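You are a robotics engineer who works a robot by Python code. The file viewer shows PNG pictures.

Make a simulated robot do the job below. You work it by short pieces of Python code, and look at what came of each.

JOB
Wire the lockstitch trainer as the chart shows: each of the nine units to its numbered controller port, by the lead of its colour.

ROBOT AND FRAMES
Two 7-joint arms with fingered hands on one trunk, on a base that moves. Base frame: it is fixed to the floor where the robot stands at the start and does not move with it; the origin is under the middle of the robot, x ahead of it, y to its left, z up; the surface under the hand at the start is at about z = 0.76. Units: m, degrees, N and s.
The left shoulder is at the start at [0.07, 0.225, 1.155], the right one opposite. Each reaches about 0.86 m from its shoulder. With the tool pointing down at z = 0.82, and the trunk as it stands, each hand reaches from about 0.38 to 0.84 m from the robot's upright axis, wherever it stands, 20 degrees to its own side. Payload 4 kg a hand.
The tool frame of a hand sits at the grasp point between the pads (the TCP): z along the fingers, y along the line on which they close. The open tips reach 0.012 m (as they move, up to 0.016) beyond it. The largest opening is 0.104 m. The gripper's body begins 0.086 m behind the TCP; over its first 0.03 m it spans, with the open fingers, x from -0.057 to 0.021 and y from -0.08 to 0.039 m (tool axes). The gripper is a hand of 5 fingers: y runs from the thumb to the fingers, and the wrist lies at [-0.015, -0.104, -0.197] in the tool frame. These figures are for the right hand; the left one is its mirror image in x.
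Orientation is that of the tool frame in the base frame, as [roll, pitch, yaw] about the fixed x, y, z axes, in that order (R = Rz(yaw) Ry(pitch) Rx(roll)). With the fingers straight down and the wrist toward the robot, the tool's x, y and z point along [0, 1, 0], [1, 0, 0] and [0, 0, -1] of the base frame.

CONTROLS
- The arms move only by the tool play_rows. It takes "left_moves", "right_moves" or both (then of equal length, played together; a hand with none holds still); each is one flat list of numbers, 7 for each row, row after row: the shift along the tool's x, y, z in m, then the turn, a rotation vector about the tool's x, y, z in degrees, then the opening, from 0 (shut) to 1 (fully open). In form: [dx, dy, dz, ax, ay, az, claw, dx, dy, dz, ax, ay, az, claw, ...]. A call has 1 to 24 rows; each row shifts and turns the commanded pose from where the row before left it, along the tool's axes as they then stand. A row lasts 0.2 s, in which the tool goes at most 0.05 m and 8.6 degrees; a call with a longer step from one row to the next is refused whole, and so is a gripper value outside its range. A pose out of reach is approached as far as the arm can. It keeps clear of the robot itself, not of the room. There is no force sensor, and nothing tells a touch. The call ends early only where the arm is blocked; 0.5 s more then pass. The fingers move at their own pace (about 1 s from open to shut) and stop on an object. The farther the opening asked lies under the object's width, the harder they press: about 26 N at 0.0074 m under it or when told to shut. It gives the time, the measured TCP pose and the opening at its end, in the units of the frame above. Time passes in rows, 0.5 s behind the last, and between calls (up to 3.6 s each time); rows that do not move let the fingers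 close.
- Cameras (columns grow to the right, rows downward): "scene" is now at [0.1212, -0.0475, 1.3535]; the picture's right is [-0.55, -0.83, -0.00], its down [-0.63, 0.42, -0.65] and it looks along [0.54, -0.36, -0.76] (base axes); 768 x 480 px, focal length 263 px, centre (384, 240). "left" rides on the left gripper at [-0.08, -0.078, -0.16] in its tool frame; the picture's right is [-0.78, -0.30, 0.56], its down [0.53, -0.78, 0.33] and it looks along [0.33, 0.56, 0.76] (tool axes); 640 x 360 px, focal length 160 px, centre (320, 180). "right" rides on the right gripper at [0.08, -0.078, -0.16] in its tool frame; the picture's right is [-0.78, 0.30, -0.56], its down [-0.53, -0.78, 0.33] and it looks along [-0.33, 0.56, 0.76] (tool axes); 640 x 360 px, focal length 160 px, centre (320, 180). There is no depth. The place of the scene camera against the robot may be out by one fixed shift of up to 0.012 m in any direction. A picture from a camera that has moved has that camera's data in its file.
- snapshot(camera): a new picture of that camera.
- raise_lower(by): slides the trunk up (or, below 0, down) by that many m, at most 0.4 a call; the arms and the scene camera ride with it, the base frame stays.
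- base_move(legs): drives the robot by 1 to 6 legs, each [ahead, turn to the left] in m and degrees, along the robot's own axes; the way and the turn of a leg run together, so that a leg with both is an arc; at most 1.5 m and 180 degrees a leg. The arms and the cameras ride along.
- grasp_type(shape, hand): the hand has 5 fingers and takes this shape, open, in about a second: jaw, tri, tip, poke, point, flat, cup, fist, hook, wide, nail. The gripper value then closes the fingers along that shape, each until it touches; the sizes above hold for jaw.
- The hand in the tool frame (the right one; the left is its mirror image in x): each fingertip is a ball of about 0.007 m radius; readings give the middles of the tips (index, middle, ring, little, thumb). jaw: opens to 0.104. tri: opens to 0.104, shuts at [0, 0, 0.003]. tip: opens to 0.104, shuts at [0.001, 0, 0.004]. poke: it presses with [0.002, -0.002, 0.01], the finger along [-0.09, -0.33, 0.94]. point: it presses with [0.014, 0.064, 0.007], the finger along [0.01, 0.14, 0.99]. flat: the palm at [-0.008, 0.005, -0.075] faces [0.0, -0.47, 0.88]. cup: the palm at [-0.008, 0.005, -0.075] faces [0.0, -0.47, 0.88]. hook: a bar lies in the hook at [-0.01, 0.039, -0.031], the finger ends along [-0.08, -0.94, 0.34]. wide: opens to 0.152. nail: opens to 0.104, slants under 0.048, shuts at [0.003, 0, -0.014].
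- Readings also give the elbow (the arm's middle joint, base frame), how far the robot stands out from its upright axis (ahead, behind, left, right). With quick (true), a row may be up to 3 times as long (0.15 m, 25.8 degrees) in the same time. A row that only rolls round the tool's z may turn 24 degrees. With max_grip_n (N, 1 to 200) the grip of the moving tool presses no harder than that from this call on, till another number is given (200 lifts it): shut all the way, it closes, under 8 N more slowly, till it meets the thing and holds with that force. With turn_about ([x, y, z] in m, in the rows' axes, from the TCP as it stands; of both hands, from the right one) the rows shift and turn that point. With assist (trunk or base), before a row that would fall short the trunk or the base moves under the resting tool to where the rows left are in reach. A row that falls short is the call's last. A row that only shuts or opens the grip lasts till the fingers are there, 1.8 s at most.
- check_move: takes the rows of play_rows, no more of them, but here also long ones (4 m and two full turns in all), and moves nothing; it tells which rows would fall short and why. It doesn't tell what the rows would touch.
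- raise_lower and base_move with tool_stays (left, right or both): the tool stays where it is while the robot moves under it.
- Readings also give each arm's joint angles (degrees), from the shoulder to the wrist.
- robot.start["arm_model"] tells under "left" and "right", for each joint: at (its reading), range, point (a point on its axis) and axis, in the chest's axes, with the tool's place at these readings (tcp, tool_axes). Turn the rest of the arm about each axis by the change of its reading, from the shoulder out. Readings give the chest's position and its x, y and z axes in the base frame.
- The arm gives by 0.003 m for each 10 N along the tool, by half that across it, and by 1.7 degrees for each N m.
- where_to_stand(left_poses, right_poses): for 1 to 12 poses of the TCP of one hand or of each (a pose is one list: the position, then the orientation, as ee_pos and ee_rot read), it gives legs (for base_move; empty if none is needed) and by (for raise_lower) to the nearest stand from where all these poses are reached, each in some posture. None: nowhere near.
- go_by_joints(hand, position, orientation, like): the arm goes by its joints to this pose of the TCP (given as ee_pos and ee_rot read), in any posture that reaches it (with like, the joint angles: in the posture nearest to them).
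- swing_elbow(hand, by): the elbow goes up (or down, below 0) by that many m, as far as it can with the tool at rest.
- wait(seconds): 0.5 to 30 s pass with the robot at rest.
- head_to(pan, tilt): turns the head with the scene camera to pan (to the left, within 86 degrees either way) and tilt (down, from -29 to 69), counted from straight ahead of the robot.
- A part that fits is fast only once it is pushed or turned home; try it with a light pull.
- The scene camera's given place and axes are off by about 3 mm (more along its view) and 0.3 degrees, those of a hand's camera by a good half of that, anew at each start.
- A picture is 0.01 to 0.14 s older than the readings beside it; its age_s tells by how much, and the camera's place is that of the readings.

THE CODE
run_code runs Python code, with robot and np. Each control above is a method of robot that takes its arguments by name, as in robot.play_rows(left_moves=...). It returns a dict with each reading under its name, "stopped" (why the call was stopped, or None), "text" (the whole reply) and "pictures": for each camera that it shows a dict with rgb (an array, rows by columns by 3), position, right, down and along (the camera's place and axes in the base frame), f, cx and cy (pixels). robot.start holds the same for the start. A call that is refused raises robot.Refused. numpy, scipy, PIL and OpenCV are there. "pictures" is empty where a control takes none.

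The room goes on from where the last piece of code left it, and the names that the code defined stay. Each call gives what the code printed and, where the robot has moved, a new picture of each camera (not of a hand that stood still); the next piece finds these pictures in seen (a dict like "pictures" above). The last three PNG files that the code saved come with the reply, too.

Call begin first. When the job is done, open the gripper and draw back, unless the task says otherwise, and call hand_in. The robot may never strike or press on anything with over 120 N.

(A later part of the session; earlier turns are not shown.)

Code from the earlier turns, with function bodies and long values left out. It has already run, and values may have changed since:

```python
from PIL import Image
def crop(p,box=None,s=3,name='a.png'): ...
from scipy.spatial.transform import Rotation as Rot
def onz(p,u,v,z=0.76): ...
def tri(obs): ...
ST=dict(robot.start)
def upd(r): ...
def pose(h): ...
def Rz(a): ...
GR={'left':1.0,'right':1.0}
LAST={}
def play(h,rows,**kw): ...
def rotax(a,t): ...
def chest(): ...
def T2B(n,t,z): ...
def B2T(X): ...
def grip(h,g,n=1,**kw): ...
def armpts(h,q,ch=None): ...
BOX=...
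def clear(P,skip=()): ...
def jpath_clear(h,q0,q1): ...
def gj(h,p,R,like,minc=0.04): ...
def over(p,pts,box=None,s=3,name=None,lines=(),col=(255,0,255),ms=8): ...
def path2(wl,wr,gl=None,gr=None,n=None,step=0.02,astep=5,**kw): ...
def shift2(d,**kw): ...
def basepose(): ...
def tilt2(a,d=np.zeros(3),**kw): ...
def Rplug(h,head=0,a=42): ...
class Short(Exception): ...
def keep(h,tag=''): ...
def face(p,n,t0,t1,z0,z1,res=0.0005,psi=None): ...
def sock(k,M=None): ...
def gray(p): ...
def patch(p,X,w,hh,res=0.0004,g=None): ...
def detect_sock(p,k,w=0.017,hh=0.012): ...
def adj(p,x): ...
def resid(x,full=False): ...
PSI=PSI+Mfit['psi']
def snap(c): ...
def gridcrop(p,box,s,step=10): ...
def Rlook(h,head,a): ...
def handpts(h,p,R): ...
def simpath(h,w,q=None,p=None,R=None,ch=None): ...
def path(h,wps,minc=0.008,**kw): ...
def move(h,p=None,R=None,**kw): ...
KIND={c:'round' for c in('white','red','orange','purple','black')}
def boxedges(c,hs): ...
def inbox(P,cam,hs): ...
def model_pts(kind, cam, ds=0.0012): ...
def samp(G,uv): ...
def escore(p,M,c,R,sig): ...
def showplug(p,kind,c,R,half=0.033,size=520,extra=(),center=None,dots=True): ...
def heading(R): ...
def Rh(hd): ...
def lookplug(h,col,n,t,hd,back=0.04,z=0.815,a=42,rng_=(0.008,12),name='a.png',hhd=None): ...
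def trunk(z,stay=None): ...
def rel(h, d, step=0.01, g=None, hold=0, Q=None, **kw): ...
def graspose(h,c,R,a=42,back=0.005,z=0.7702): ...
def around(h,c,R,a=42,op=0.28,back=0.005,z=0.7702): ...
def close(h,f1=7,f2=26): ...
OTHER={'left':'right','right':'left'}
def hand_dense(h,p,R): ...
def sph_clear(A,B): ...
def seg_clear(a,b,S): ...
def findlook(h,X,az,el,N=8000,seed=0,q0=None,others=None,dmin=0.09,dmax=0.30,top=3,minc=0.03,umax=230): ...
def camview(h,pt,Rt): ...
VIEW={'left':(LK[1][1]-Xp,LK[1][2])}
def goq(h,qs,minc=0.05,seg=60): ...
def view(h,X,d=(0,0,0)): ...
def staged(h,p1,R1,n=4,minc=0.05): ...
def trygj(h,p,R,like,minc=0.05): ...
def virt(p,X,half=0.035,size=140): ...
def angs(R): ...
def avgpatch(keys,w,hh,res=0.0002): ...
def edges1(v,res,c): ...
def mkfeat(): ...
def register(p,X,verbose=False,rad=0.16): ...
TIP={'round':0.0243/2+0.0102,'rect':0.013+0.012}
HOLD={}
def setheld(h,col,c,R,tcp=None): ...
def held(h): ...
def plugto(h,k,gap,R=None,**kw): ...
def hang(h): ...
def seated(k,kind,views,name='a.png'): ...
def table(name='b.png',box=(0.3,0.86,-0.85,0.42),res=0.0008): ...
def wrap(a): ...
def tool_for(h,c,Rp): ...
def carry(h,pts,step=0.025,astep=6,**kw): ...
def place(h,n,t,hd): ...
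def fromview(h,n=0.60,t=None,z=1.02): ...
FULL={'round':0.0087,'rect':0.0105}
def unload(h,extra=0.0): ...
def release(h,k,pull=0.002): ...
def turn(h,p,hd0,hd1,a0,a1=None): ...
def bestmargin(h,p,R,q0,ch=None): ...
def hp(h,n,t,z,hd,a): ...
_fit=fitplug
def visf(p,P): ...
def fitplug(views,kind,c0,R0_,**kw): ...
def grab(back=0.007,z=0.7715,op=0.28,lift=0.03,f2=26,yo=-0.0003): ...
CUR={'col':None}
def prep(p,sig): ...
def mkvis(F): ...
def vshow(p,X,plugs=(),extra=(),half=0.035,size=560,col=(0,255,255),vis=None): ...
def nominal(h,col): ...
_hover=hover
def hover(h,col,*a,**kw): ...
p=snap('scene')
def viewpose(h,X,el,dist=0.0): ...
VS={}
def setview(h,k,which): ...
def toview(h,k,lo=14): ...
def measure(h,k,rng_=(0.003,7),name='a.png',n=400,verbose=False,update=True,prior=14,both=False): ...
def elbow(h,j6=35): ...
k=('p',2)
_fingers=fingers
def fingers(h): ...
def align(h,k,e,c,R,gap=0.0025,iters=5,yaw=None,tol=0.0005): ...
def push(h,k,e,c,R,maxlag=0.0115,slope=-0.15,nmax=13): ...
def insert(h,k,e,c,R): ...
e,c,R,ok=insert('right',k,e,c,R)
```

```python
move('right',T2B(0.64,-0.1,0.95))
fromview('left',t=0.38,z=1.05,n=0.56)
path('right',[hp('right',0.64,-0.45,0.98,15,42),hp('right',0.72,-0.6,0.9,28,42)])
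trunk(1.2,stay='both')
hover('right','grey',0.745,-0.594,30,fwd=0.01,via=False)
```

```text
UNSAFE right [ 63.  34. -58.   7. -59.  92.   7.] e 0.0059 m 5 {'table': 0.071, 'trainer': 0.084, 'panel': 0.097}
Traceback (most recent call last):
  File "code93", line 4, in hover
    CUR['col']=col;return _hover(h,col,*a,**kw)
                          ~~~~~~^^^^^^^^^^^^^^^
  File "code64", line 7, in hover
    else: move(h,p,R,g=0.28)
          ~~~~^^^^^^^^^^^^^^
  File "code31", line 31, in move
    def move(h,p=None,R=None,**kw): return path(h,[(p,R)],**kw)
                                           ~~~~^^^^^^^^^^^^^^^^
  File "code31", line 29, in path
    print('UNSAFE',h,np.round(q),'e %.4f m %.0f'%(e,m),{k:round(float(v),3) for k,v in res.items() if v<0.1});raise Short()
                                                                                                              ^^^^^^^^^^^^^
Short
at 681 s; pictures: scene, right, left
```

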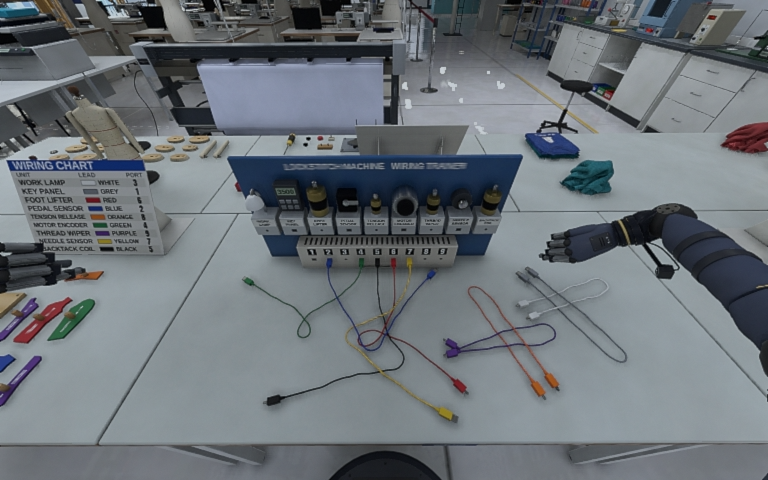

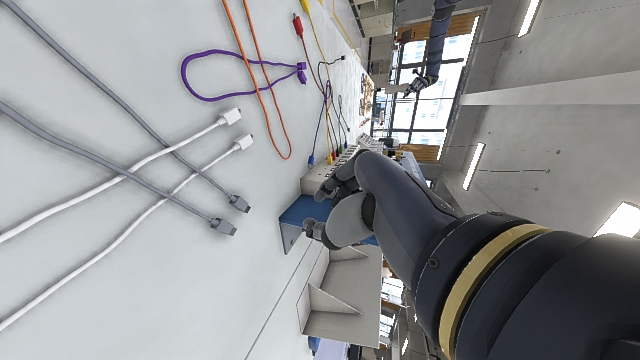

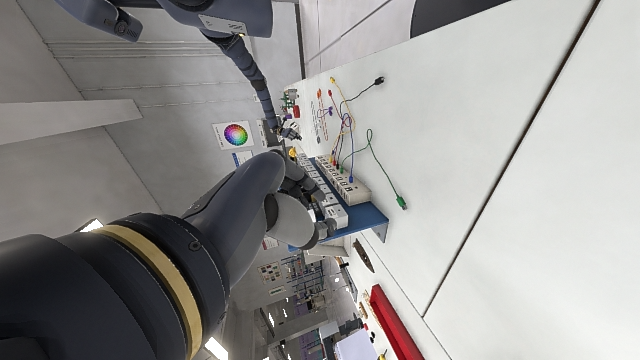

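```python
def drive(d,turn=0.0):
    c,C=chest();ch=(c+C@[d,0,0],Rz(turn)@C)
    for h in('left','right'):
        cl=clear(armpts(h,ST[h+'_joint angles'],ch))
        if min(cl.values())<0.03: print('drive unsafe',h,cl);raise Short()
    legs=([[d,0]] if d else [])+([[0,turn]] if turn else [])
    upd(robot.base_move(legs=legs));print(basepose())
move('right',T2B(0.65,-0.6,0.92))
drive(0.07)
move('right',T2B(0.73,-0.6,0.88),Rplug('right',30))
hover('right','grey',0.745,-0.594,30,fwd=0.01,via=False)
```

```text
(array([ 0.1992, -0.175 ]), np.float64(-0.3296968806142324))
grey at [ 0.7416 -0.5958  0.7664] heading 29.3 q [45.0, 55.9, -54.6, 50.2, -51.1, 79.3, 19.4]
at 685 s; pictures: scene, right, left, a.png
```

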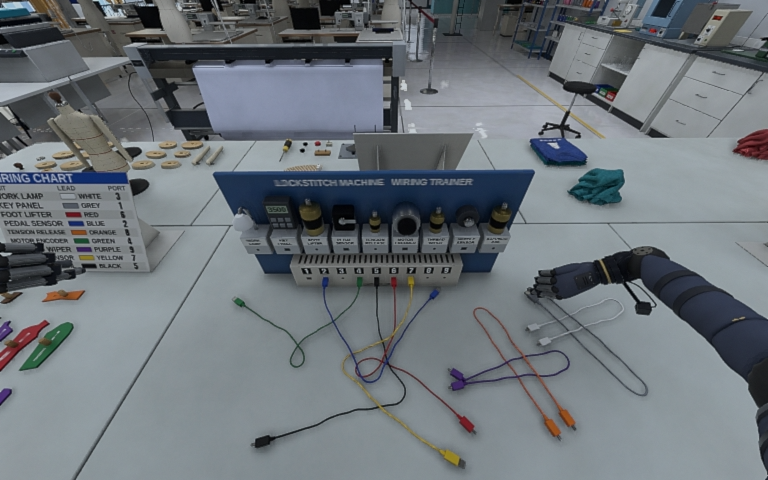

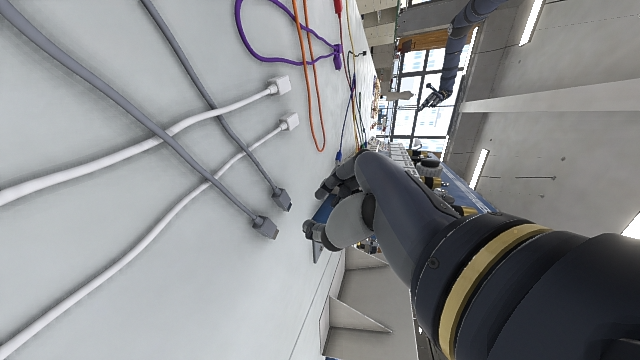

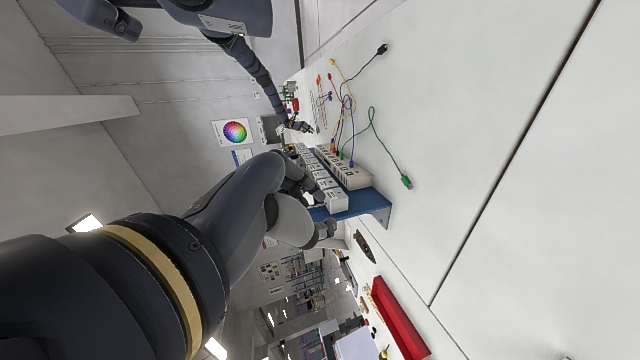

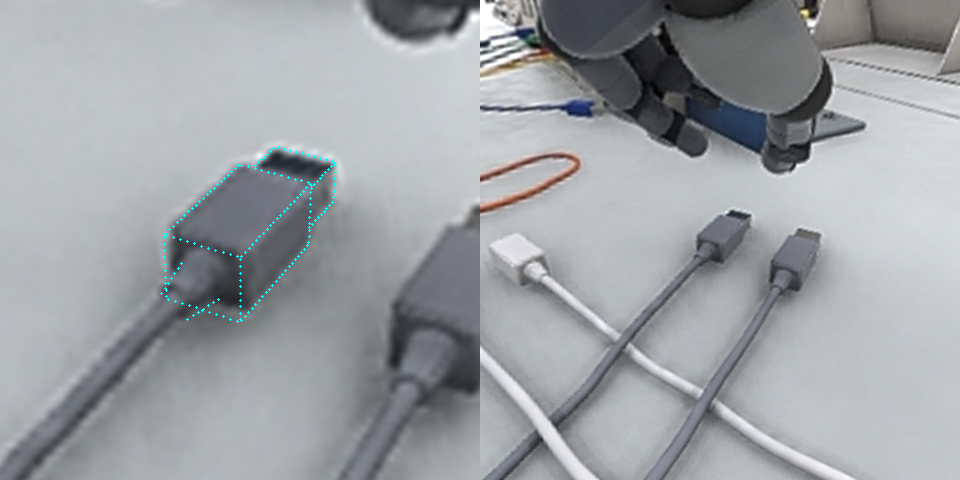

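```python
grab(op=0.25)
carry('right',[(0.72,-0.61,0.88,20),(0.70,-0.63,1.0,10)],step=0.02)
p1=snap('right')
carry('right',[(0.70,-0.63,1.14,0)],step=0.02)
p2_=snap('right');p3=snap('scene')
crop(np.hstack([p1['rgb'][:,:340],p2_['rgb'][:,:340],p3['rgb'][120:480,430:768]]),None,1.7,'b.png')
```

```text
around err mm [ 0.5 -1.1  0.3]
closed 0.0104 0.007 [0.0013, 0.0092, 0.0043] [-0.0003, -0.0134, 0.0038]
at 698 s; pictures: scene, right, a.png, b.png
```

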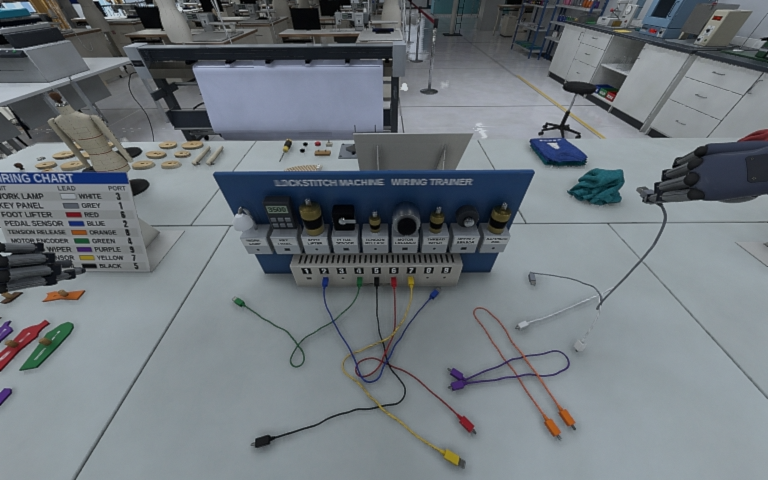

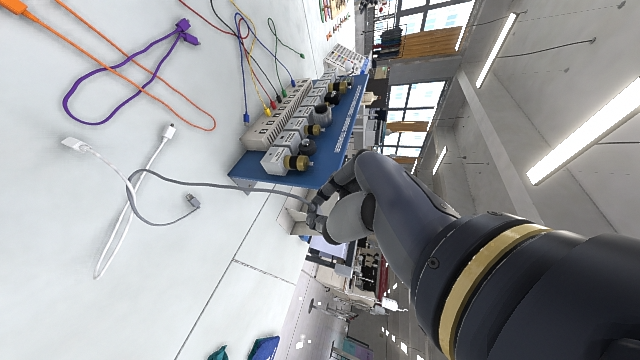

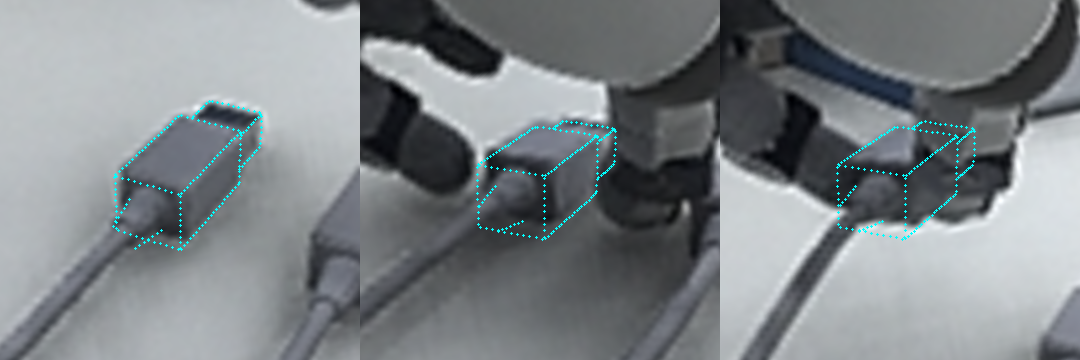

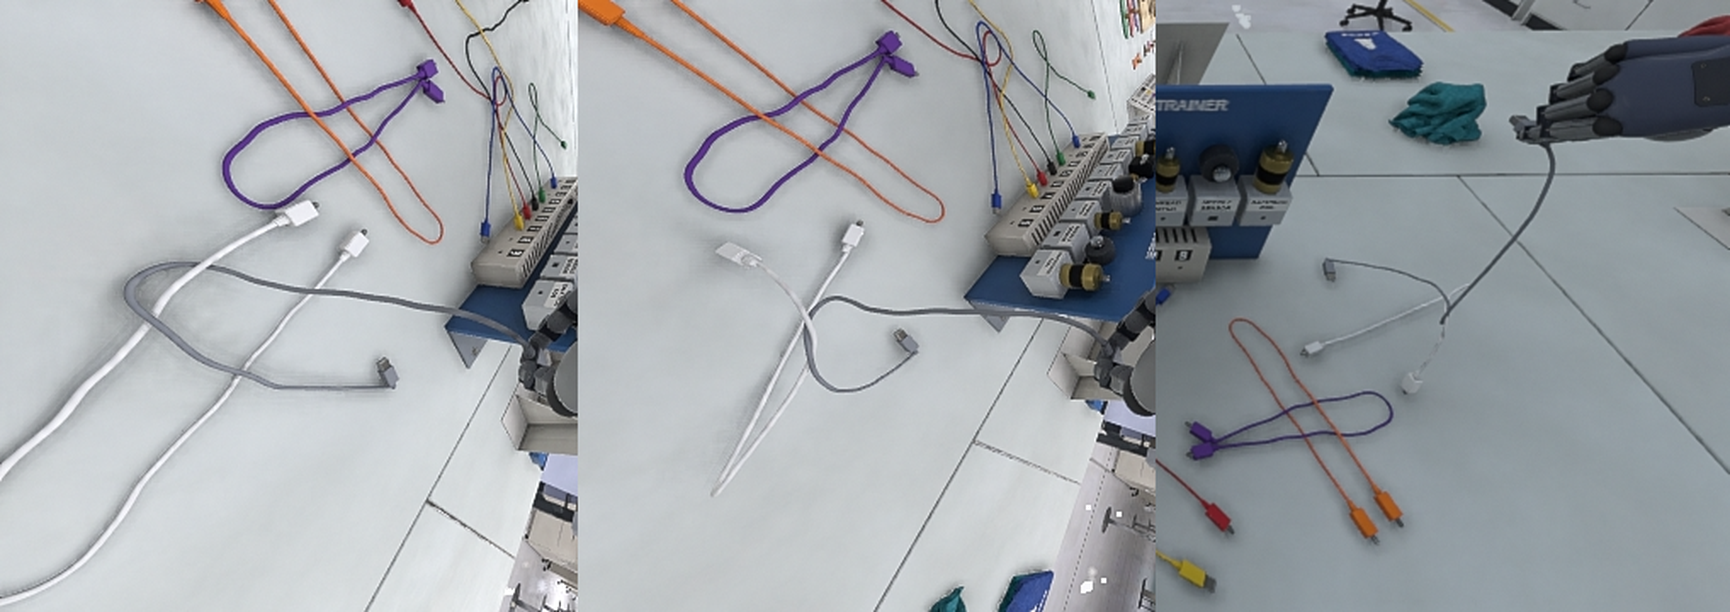

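```python
ims=[]
trunk(1.32,stay='right')
for z in(1.22,1.30,1.38):
    carry('right',[(0.70,-0.63,z,0)],step=0.015)
    ims.append(snap('right')['rgb'][:,:340])
crop(np.hstack(ims),None,1.7,'b.png')
```

```text
at 707 s; pictures: scene, right, left, b.png
```

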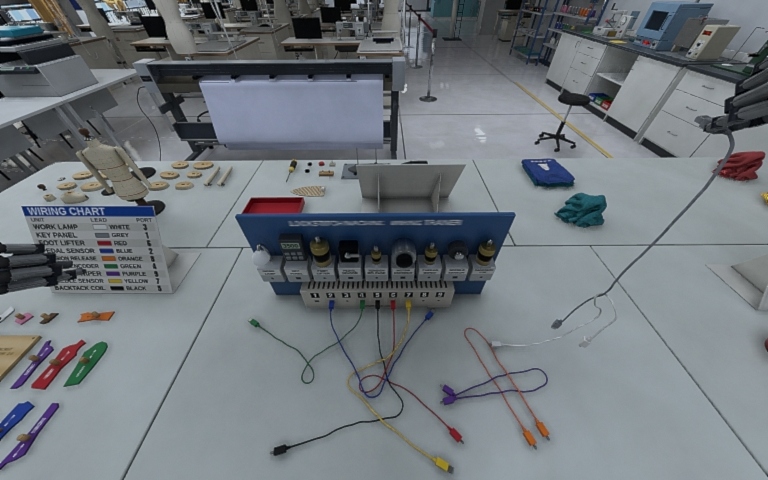

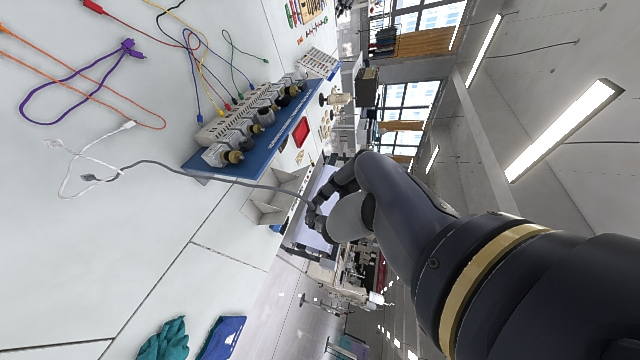

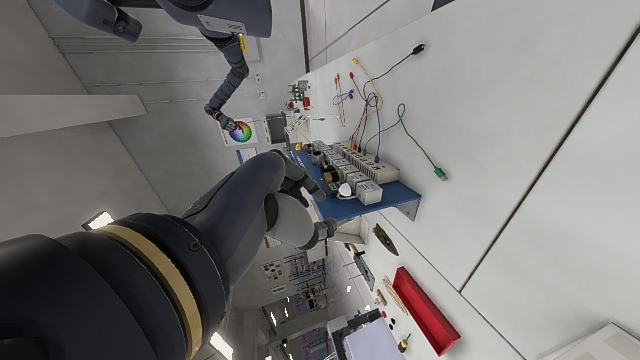

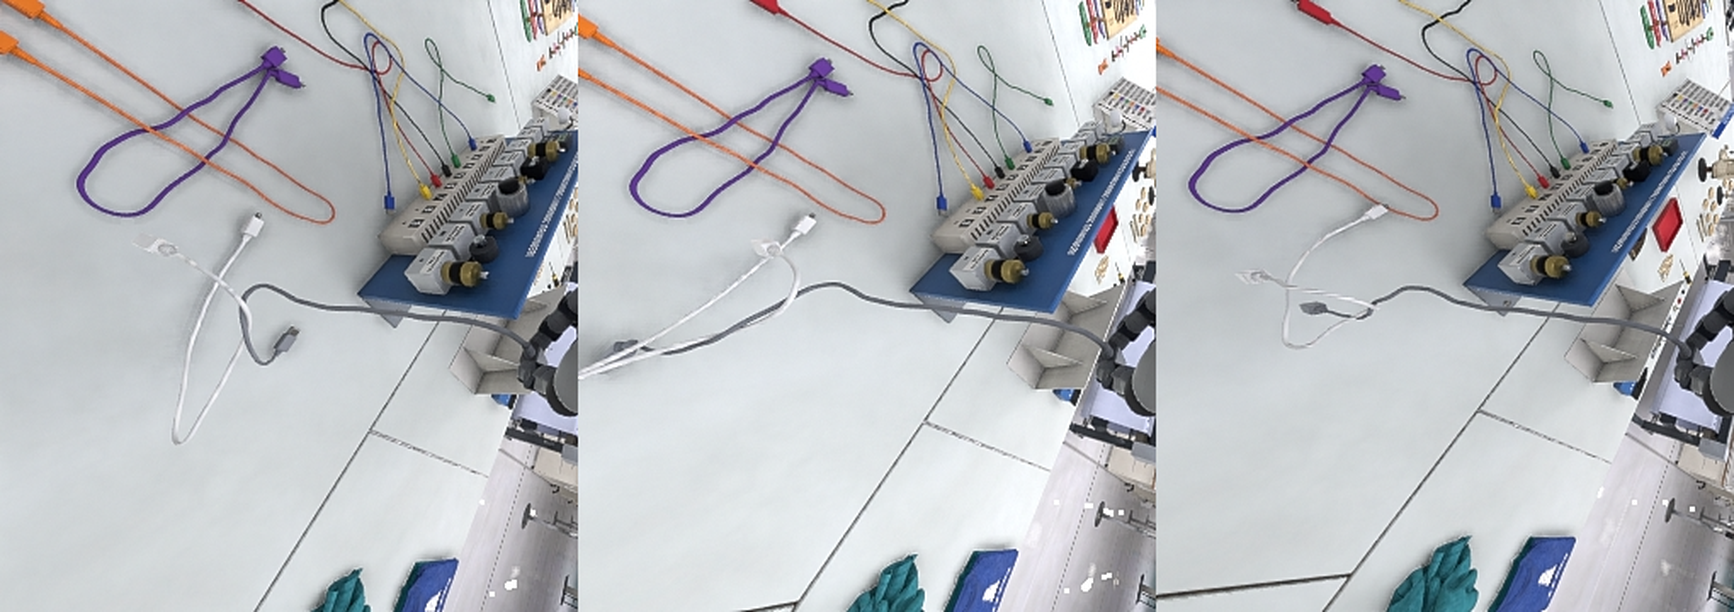

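```python
upd(robot.head_to(pan=-10,tilt=40))
upd(robot.wait(seconds=2))
p=snap('scene');pr=snap('right');pl=snap('left')
X=T2B(0.66,-0.63,0.86)
Image.fromarray(np.hstack([vshow(p,X,half=0.2,size=700),vshow(pr,X,half=0.2,size=700)])).save('b.png')
```

```text
at 713 s; pictures: scene, b.png
```

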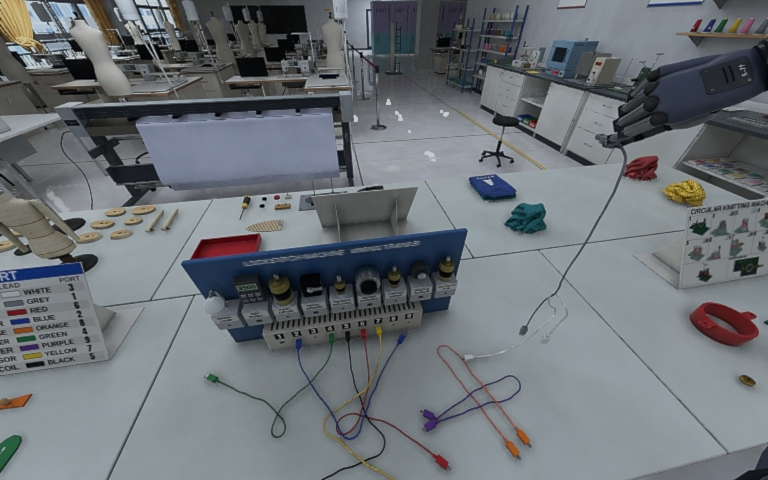

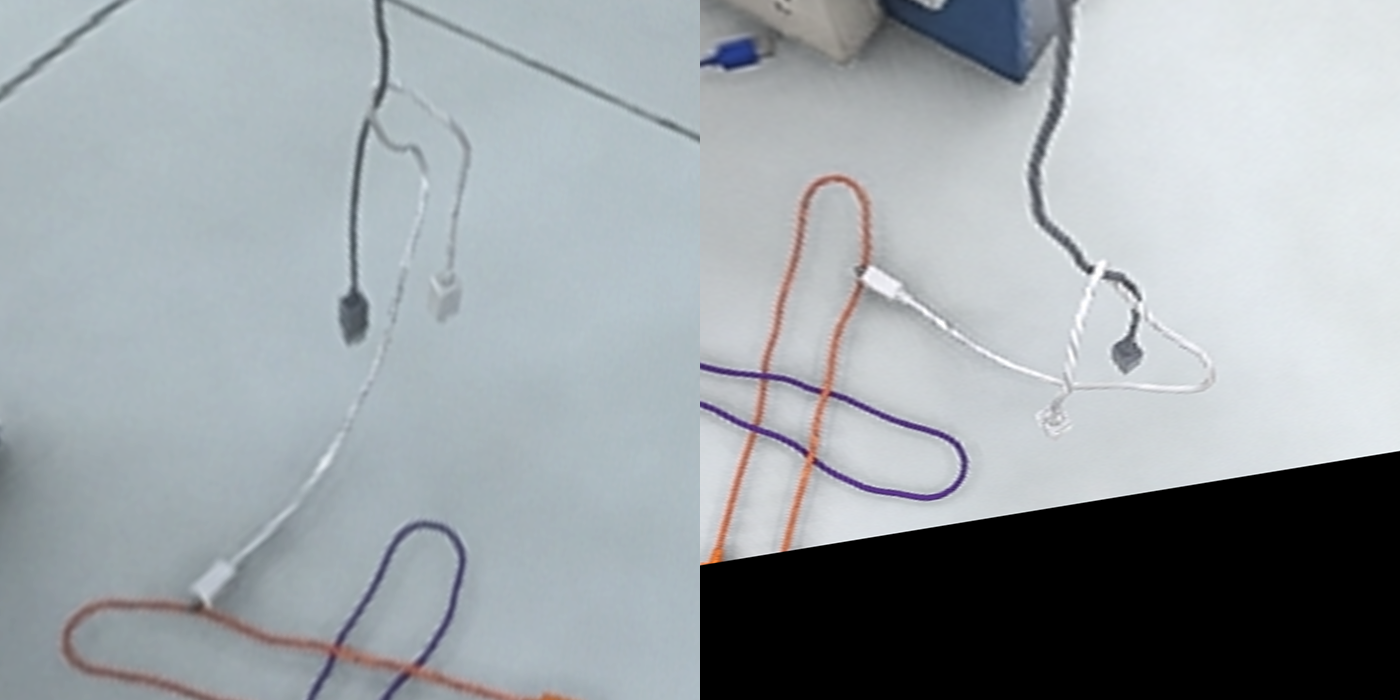

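```python
import inspect
p=snap('scene');Image.fromarray(p['rgb']).resize((1536,960),Image.LANCZOS).save('a.png')
p=snap('right');Image.fromarray(p['rgb']).resize((1280,720),Image.LANCZOS).save('b.png')
```

```text
at 713 s; pictures: a.png, b.png
```

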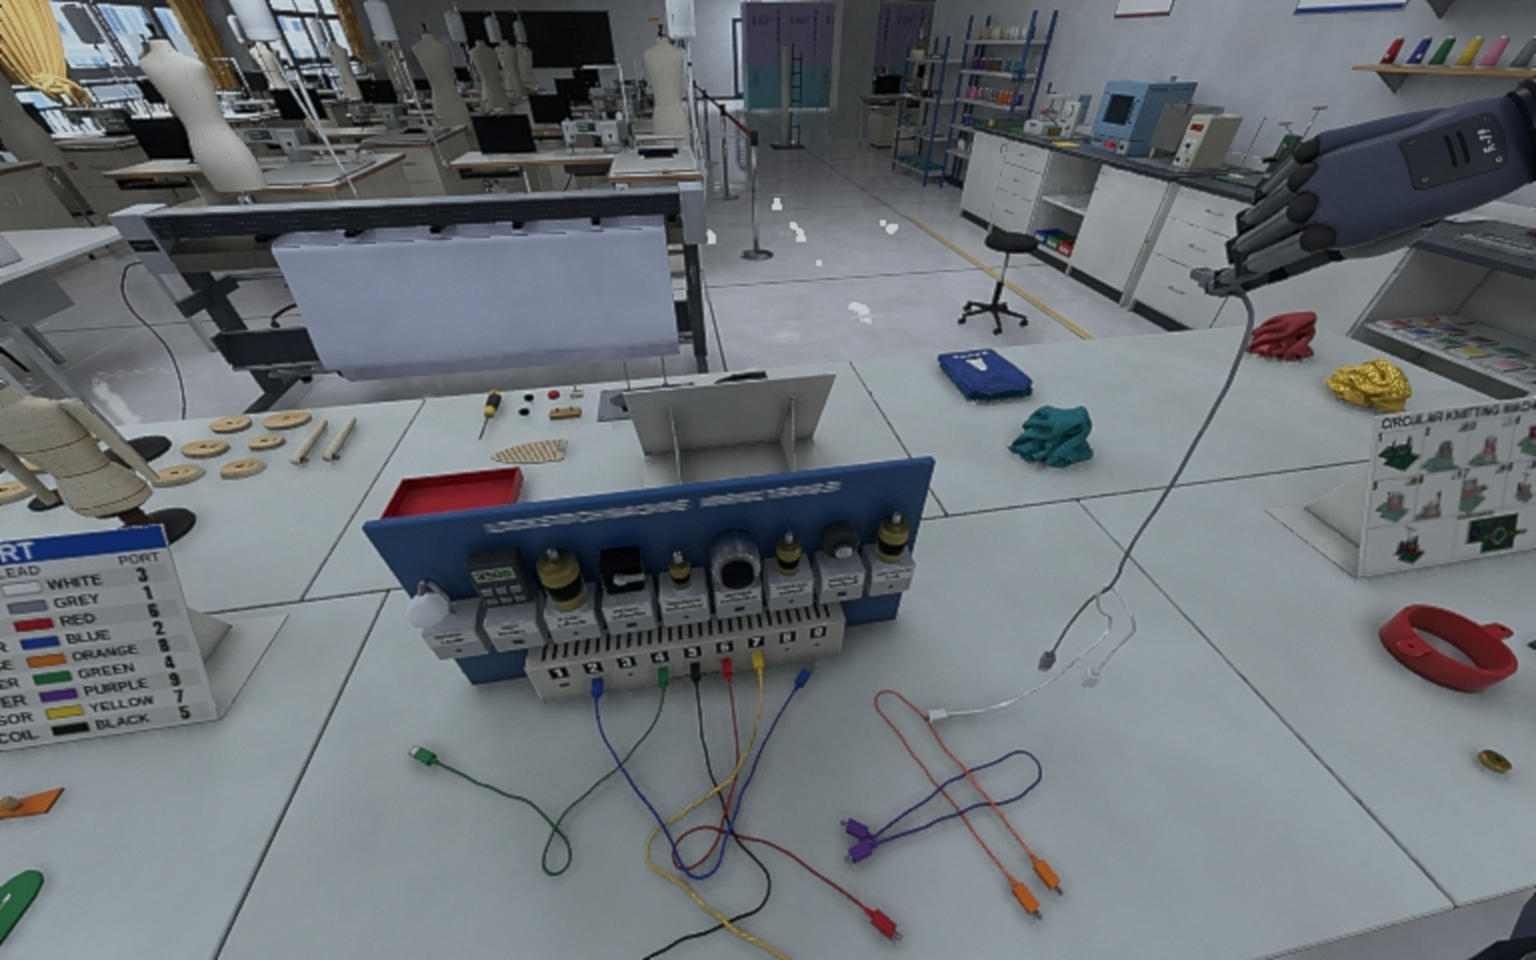

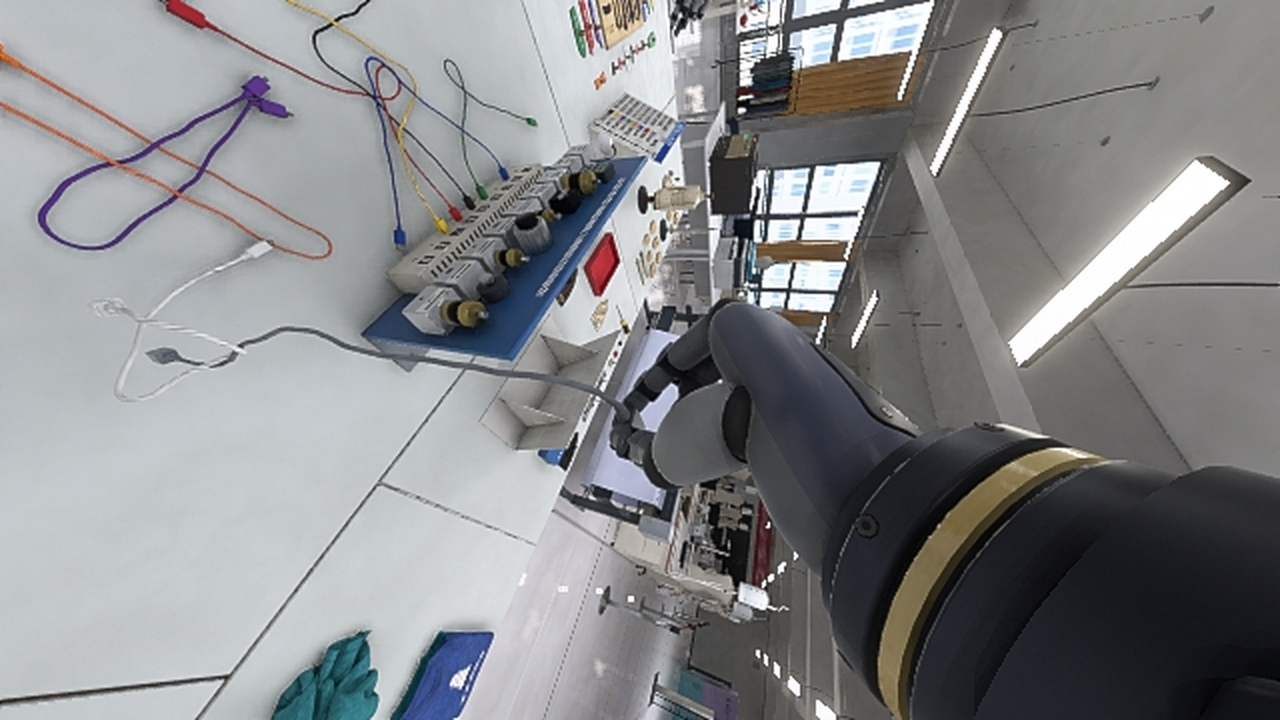

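```python
ps=snap('scene');pr=snap('right')
a=Image.fromarray(ps['rgb'][265:375,490:600]).resize((770,770),Image.BICUBIC)
b=Image.fromarray(pr['rgb'][110:220,35:145]).resize((770,770),Image.BICUBIC)
def st(im):
    x=np.asarray(im).astype(float);lo,hi=np.percentile(x,[0.5,99.9]);return np.clip((x-lo)/(hi-lo)*255,0,255).astype(np.uint8)
Image.fromarray(np.hstack([st(a),st(b)])).save('a.png')
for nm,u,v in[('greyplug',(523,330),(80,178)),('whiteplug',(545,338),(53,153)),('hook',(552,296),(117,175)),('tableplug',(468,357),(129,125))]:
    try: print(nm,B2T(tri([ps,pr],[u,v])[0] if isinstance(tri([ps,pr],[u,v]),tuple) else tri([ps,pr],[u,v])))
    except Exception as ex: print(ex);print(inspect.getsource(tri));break
```

```text
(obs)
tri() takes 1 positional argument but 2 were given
at 713 s; pictures: a.png
```

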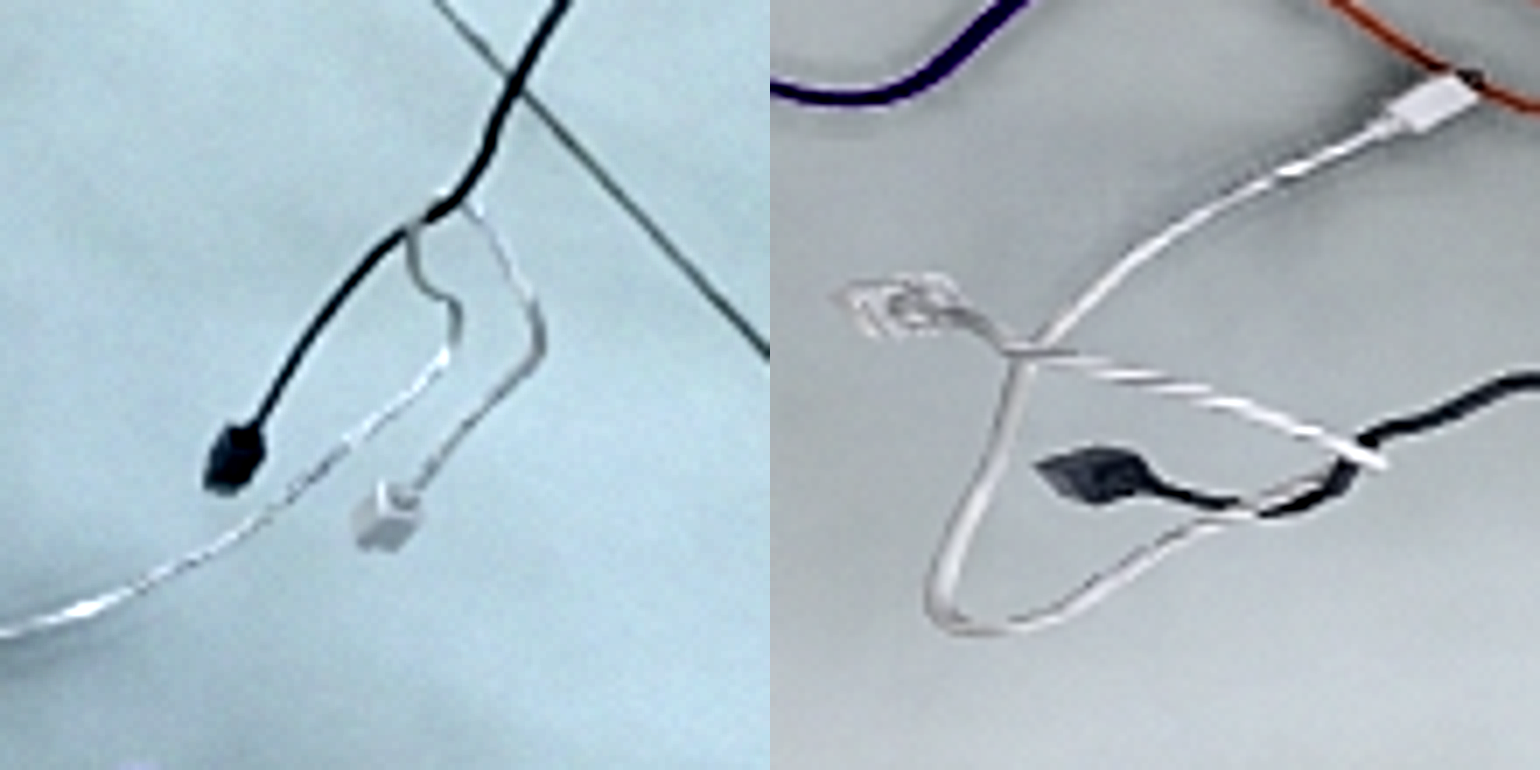

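```python
def S2(u,v): return (ps,490+u/7-0.5,265+v/7-0.5)
def R2(u,v): return (pr,35+(u-770)/7-0.5,110+v/7-0.5)
for nm,u,v in[('greyplug',(233,458),(1095,475)),('whiteplug',(388,520),(900,305)),('hooktop',(445,193),(1385,462)),('hooklow',(408,235),(1245,510)),('elbow',(455,320),(940,600))]:
    X,e=tri([S2(*u),R2(*v)]);print(nm,np.round(B2T(X),3),e)
print(np.round(B2T(onz(ps,468,357,0.766)),3))
print(B2T(pose('right')[0]),ST['right_joint angles'],ST['chest position'])
```

```text
greyplug [ 0.685 -0.667  0.835] [[0.3, 0.5], [1.0, 0.3]]
whiteplug [ 0.616 -0.657  0.911] [[0.3, 0.4], [1.0, 0.3]]
hooktop [ 0.661 -0.653  1.043] [[0.4, 0.5], [1.0, 0.3]]
hooklow [ 0.67  -0.67   0.998] [[1.7, 2.0], [5.1, 1.2]]
elbow [ 0.665 -0.71   0.943] [[1.8, 2.0], [6.2, 1.0]]
[ 0.669 -0.503  0.766]
[ 0.6911 -0.632   1.385 ] [71.6, 74.1, -21.0, 84.5, -67.6, 96.2, 94.4] [0.1174, -0.2393, 1.3208]
at 713 s; pictures: none, as the robot has not moved
```

```python
p,R=pose('right');print(GR)
def bounce(h,d,n=3,quick=True):
    p,R=pose(h);v=R.T@np.array(d);g=GR[h]
    rows=[]
    for i in range(n): rows+=[list(-v)+[0,0,0,g],list(v)+[0,0,0,g]]
    rows+=[[0,0,0,0,0,0,g]]*3
    return play(h,rows,quick=quick)
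r=bounce('right',[0,0,0.06],4)
ps=snap('scene');pr=snap('right')
a=Image.fromarray(ps['rgb'][120:440,400:720]).resize((770,770),Image.BICUBIC)
b=Image.fromarray(pr['rgb'][20:340,0:320]).resize((770,770),Image.BICUBIC)
Image.fromarray(np.hstack([a,b])).save('a.png');print(B2T(pose('right')[0]),ST['right_grip_width'])
```

```text
{'left': 0.23, 'right': 0}
[ 0.6932 -0.6317  1.383 ] 0.0068
at 717 s; pictures: scene, a.png
```

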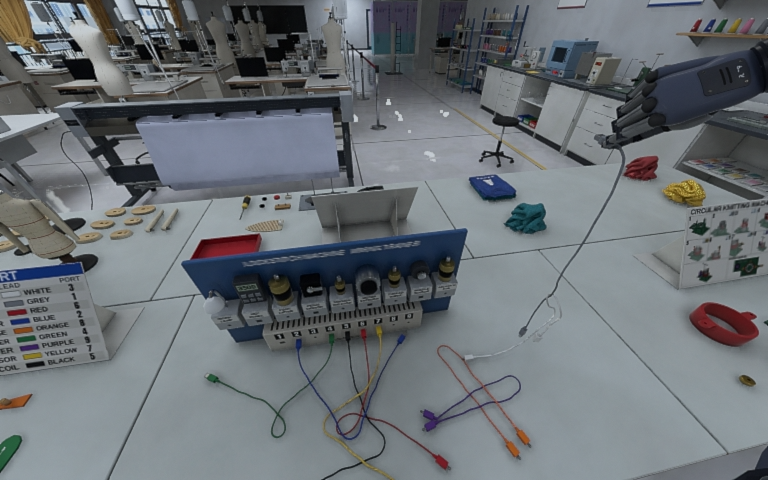

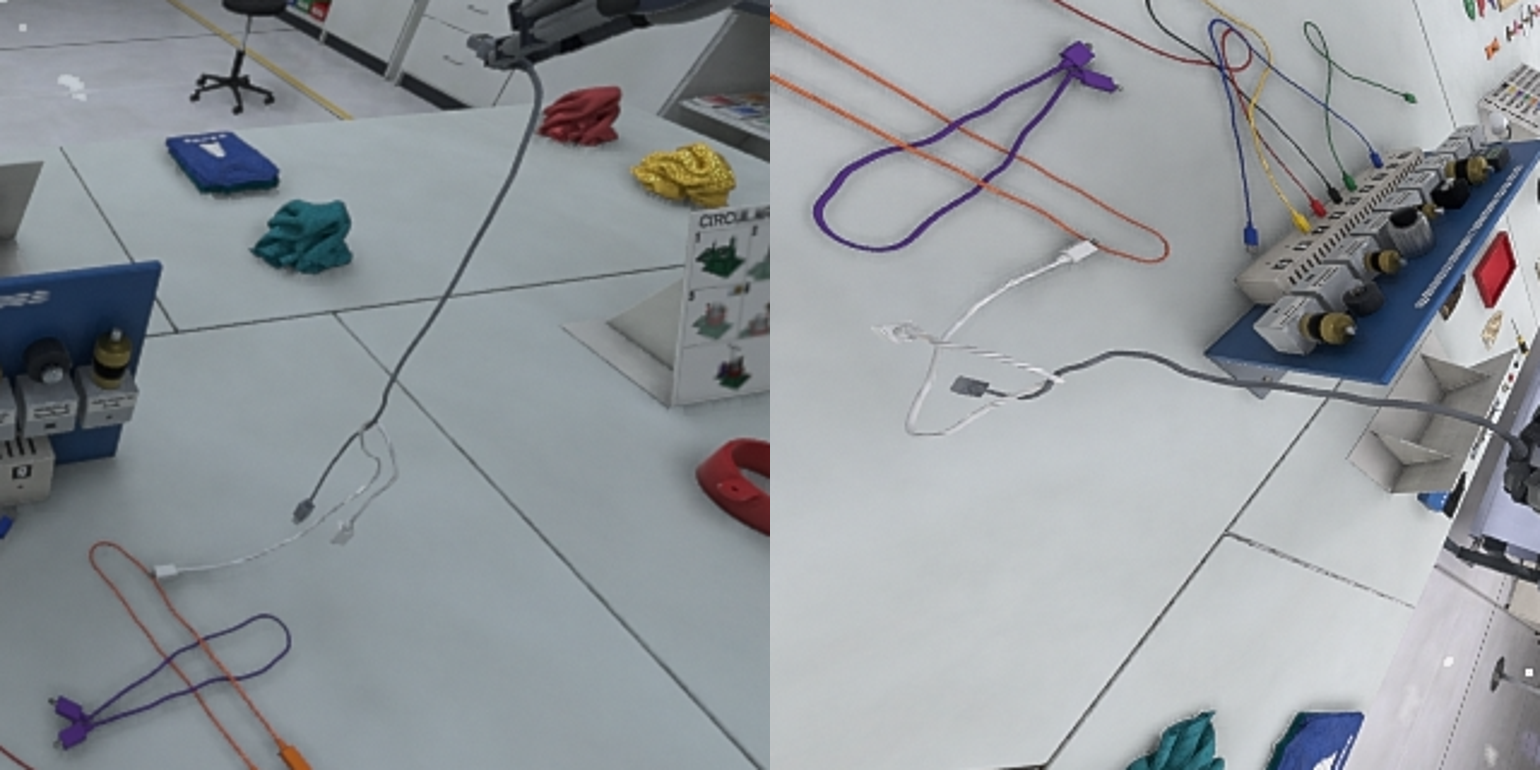

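```python
def look2(c1=(120,440,400,720),c2=(20,340,0,320),h='right'):
    ps=snap('scene');pr=snap(h)
    a=Image.fromarray(ps['rgb'][c1[0]:c1[1],c1[2]:c1[3]]).resize((770,770),Image.BICUBIC)
    b=Image.fromarray(pr['rgb'][c2[0]:c2[1],c2[2]:c2[3]]).resize((770,770),Image.BICUBIC)
    Image.fromarray(np.hstack([a,b])).save('a.png');return ps,pr
for hd in(40,80,120):
    w=[tool_for('right',T2B(0.66,-0.70,1.40),Rh(x)) for x in np.linspace(0,hd,4)]
    q,e,m,res=simpath('right',w);print(hd,np.round(q),e,m,min(res.values()))
```

```text
40 [ 136.   56. -134.   23.  -18.  113.   28.] 0.12847409139624982 2.0 0.34712011884252475
80 [ 128.   42. -145.    4.  -27.  113.  -21.] 0.2915781234477788 2.0 0.34712011884252475
120 [ 121.   28. -145.   13.  -82.  113.  -99.] 0.32192708480590443 2.0 0.34712011884252475
at 717 s; pictures: none, as the robot has not moved
```

```python
print(BOX)
print([ (j['range']) for j in robot.start['arm_model']['right']['joints']] if 'joints' in robot.start['arm_model']['right'] else robot.start['arm_model']['right'].keys())
def Rp_(hd,pitch): return Rh(hd)@Rot.from_euler('y',-pitch,degrees=True).as_matrix()
for pit in(0,20,35,50):
  for hd in(0,20,40):
    w=[tool_for('right',T2B(0.66,-0.6,1.56),Rp_(0,pit)),tool_for('right',T2B(0.56,-0.3,1.58),Rp_(hd/2,pit)),tool_for('right',T2B(0.52,0.15,1.58),Rp_(hd+20,pit))]
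    q,e,m,res=simpath('right',w);print(pit,hd,np.round(q),round(e,3),round(m),round(min(res.values()),2))
```

```text
{'table': ([0.34, -3, 0], [2, 3, 0.76]), 'trainer': ([0.788, -0.485, 0.76], [0.87, 0.176, 1.06]), 'chart': ([0.84, 0.54, 0.76], [1.05, 0.98, 1.03]), 'card2': ([0.76, -1.9, 0.76], [0.98, -1.36, 1.05]), 'panel': ([0.835, -0.52, 0.76], [0.87, 0.21, 1.125]), 'enc': ([0.77, -0.26, 0.96], [0.84, -0.2, 1.04])}
dict_keys(['at', 'range', 'point', 'axis', 'slides', 'tcp', 'tool_axes'])
0 0 [146. -21. -63.  45. -70.  71. 145.] 0.032 2 0.35
0 20 [139. -21. -57.  42. -61.  72. 123.] 0.024 2 0.35
0 40 [138. -21. -57.  28. -44.  82.  96.] 0.069 2 0.35
20 0 [ 135.  -21.  -54.   69. -104.   69.  157.] 0.0 2 0.35
20 20 [124. -18. -49.  71. -93.  63. 134.] 0.0 5 0.35
20 40 [117. -20. -42.  64. -77.  65. 106.] 0.0 3 0.35
35 0 [ 132.  -18.  -59.   82. -120.   65.  164.] 0.0 3 0.35
35 20 [ 121.  -13.  -55.   86. -109.   51.  142.] 0.0 10 0.35
35 40 [110. -14. -48.  80. -85.  49. 108.] 0.0 9 0.35
50 0 [-19. 145.  90. 117.  41. -50.  37.] 0.393 2 0.35
50 20 [-31. 145.  91. 114.  23. -28.  36.] 0.332 2 0.35
50 40 [-46. 145.  95. 107. -24.  -4.  67.] 0.303 2 0.35
at 717 s; pictures: none, as the robot has not moved
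```

```python
path('right',[tool_for('right',T2B(0.68,-0.63,1.57),Rp_(0,35))],step=0.02,astep=4)
upd(robot.wait(seconds=1.0))
ps,pr=look2((60,440,370,750),(0,360,0,360))
print(ST['right_joint angles'])
```

```text
[88.1, 70.2, -13.7, 84.0, -72.1, 87.6, 87.3]
at 723 s; pictures: scene, right, a.png
```

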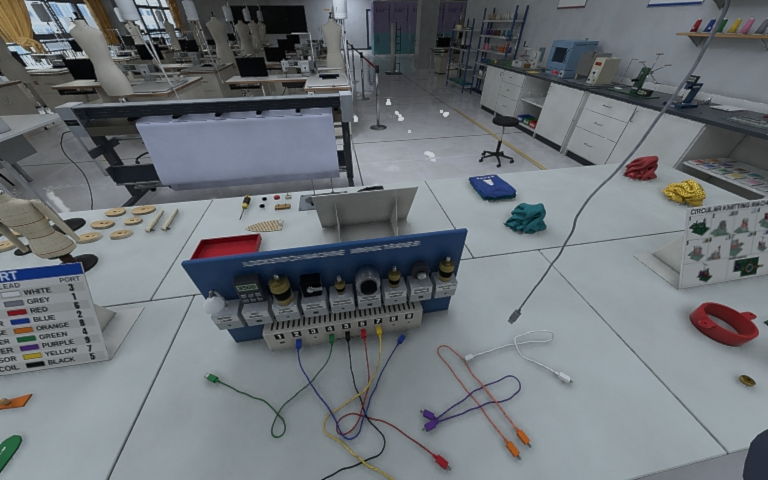

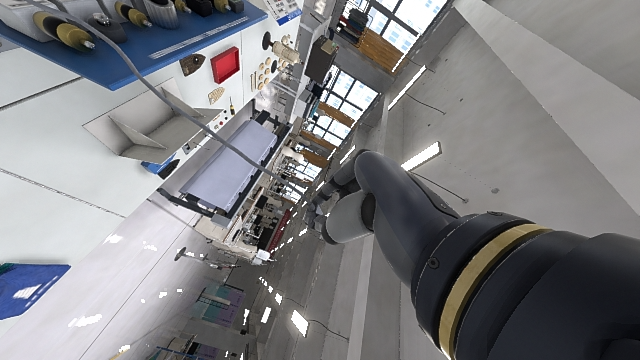

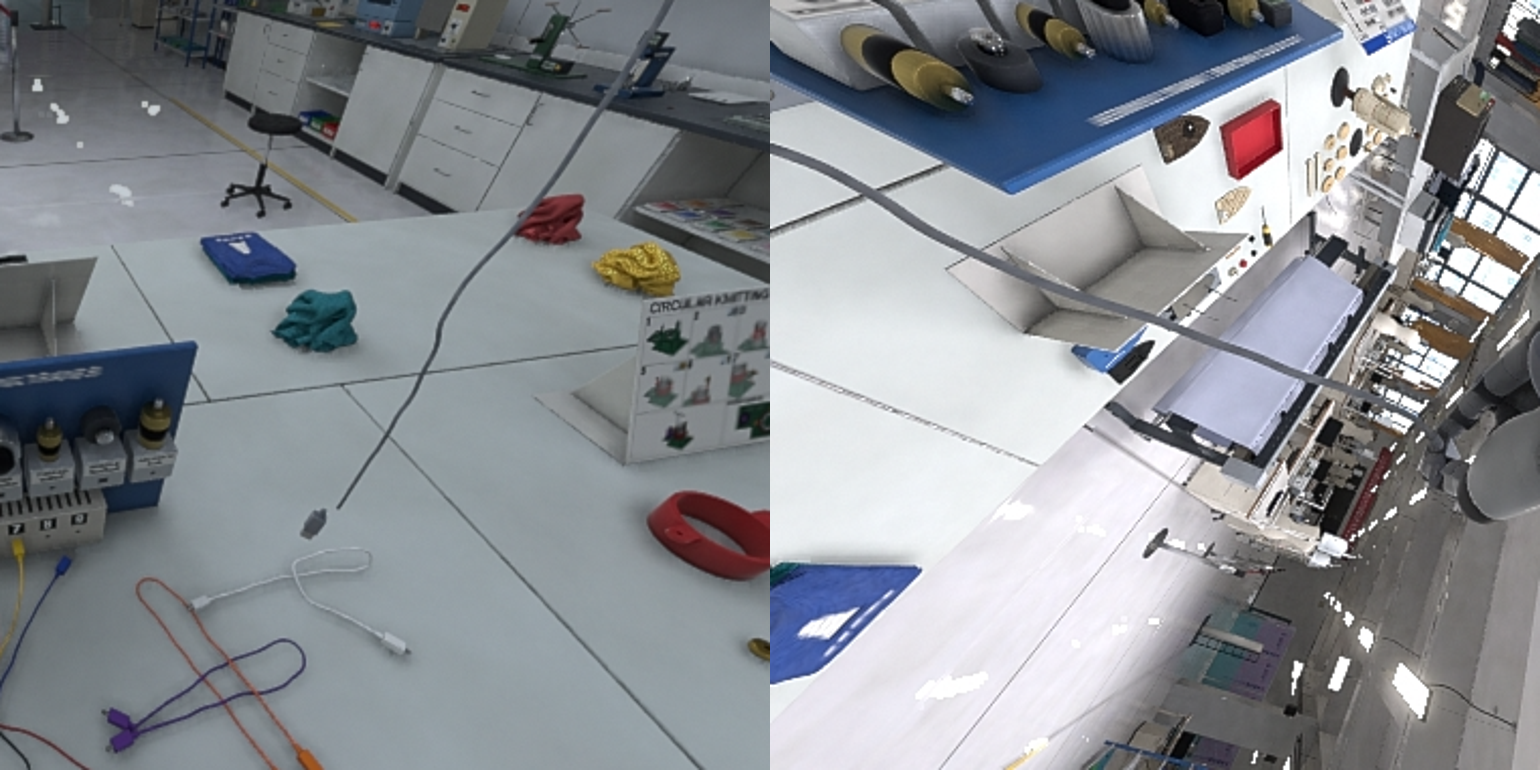

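```python
path('right',[tool_for('right',T2B(0.60,-0.45,1.48),Rp_(10,28)),tool_for('right',T2B(0.56,-0.2,1.45),Rp_(20,22))],step=0.02,astep=4)
upd(robot.head_to(pan=10,tilt=45))
for tt in(0.1,0.2):
  for hd in(0,15,30):
    w=[tool_for('right',T2B(0.52,tt,1.42),Rp_(hd+15,15)),tool_for('right',T2B(0.52,tt,1.33),Rp_(hd,5)),tool_for('right',T2B(0.6,tt-0.03,1.15),Rp_(hd,0)),tool_for('right',T2B(0.7,0.05,0.9),Rp_(0,0))]
    q,e,m,res=simpath('right',w);print(tt,hd,np.round(q),round(e,3),round(m),round(min(res.values()),2))
print(B2T(pose('left')[0]),ST['right_joint angles'])
```

```text
0.1 0 [  46.   -4.  -85.   78. -162.   45.  170.] 0.136 2 0.09
0.1 15 [  46.   -4.  -85.   78. -162.   45.  170.] 0.053 2 0.09
0.1 30 [  46.   -4.  -85.   78. -162.   45.  170.] 0.053 2 0.09
0.2 0 [  46.   -4.  -85.   78. -162.   45.  170.] 0.237 2 0.09
0.2 15 [  46.   -4.  -85.   78. -162.   45.  170.] 0.127 2 0.09
0.2 30 [  46.   -4.  -85.   78. -162.   45.  170.] 0.053 2 0.09
[0.6318 0.3804 1.167 ] [101.4, 40.7, -39.4, 134.6, -89.1, 70.9, 153.2]
at 735 s; pictures: scene, right
```

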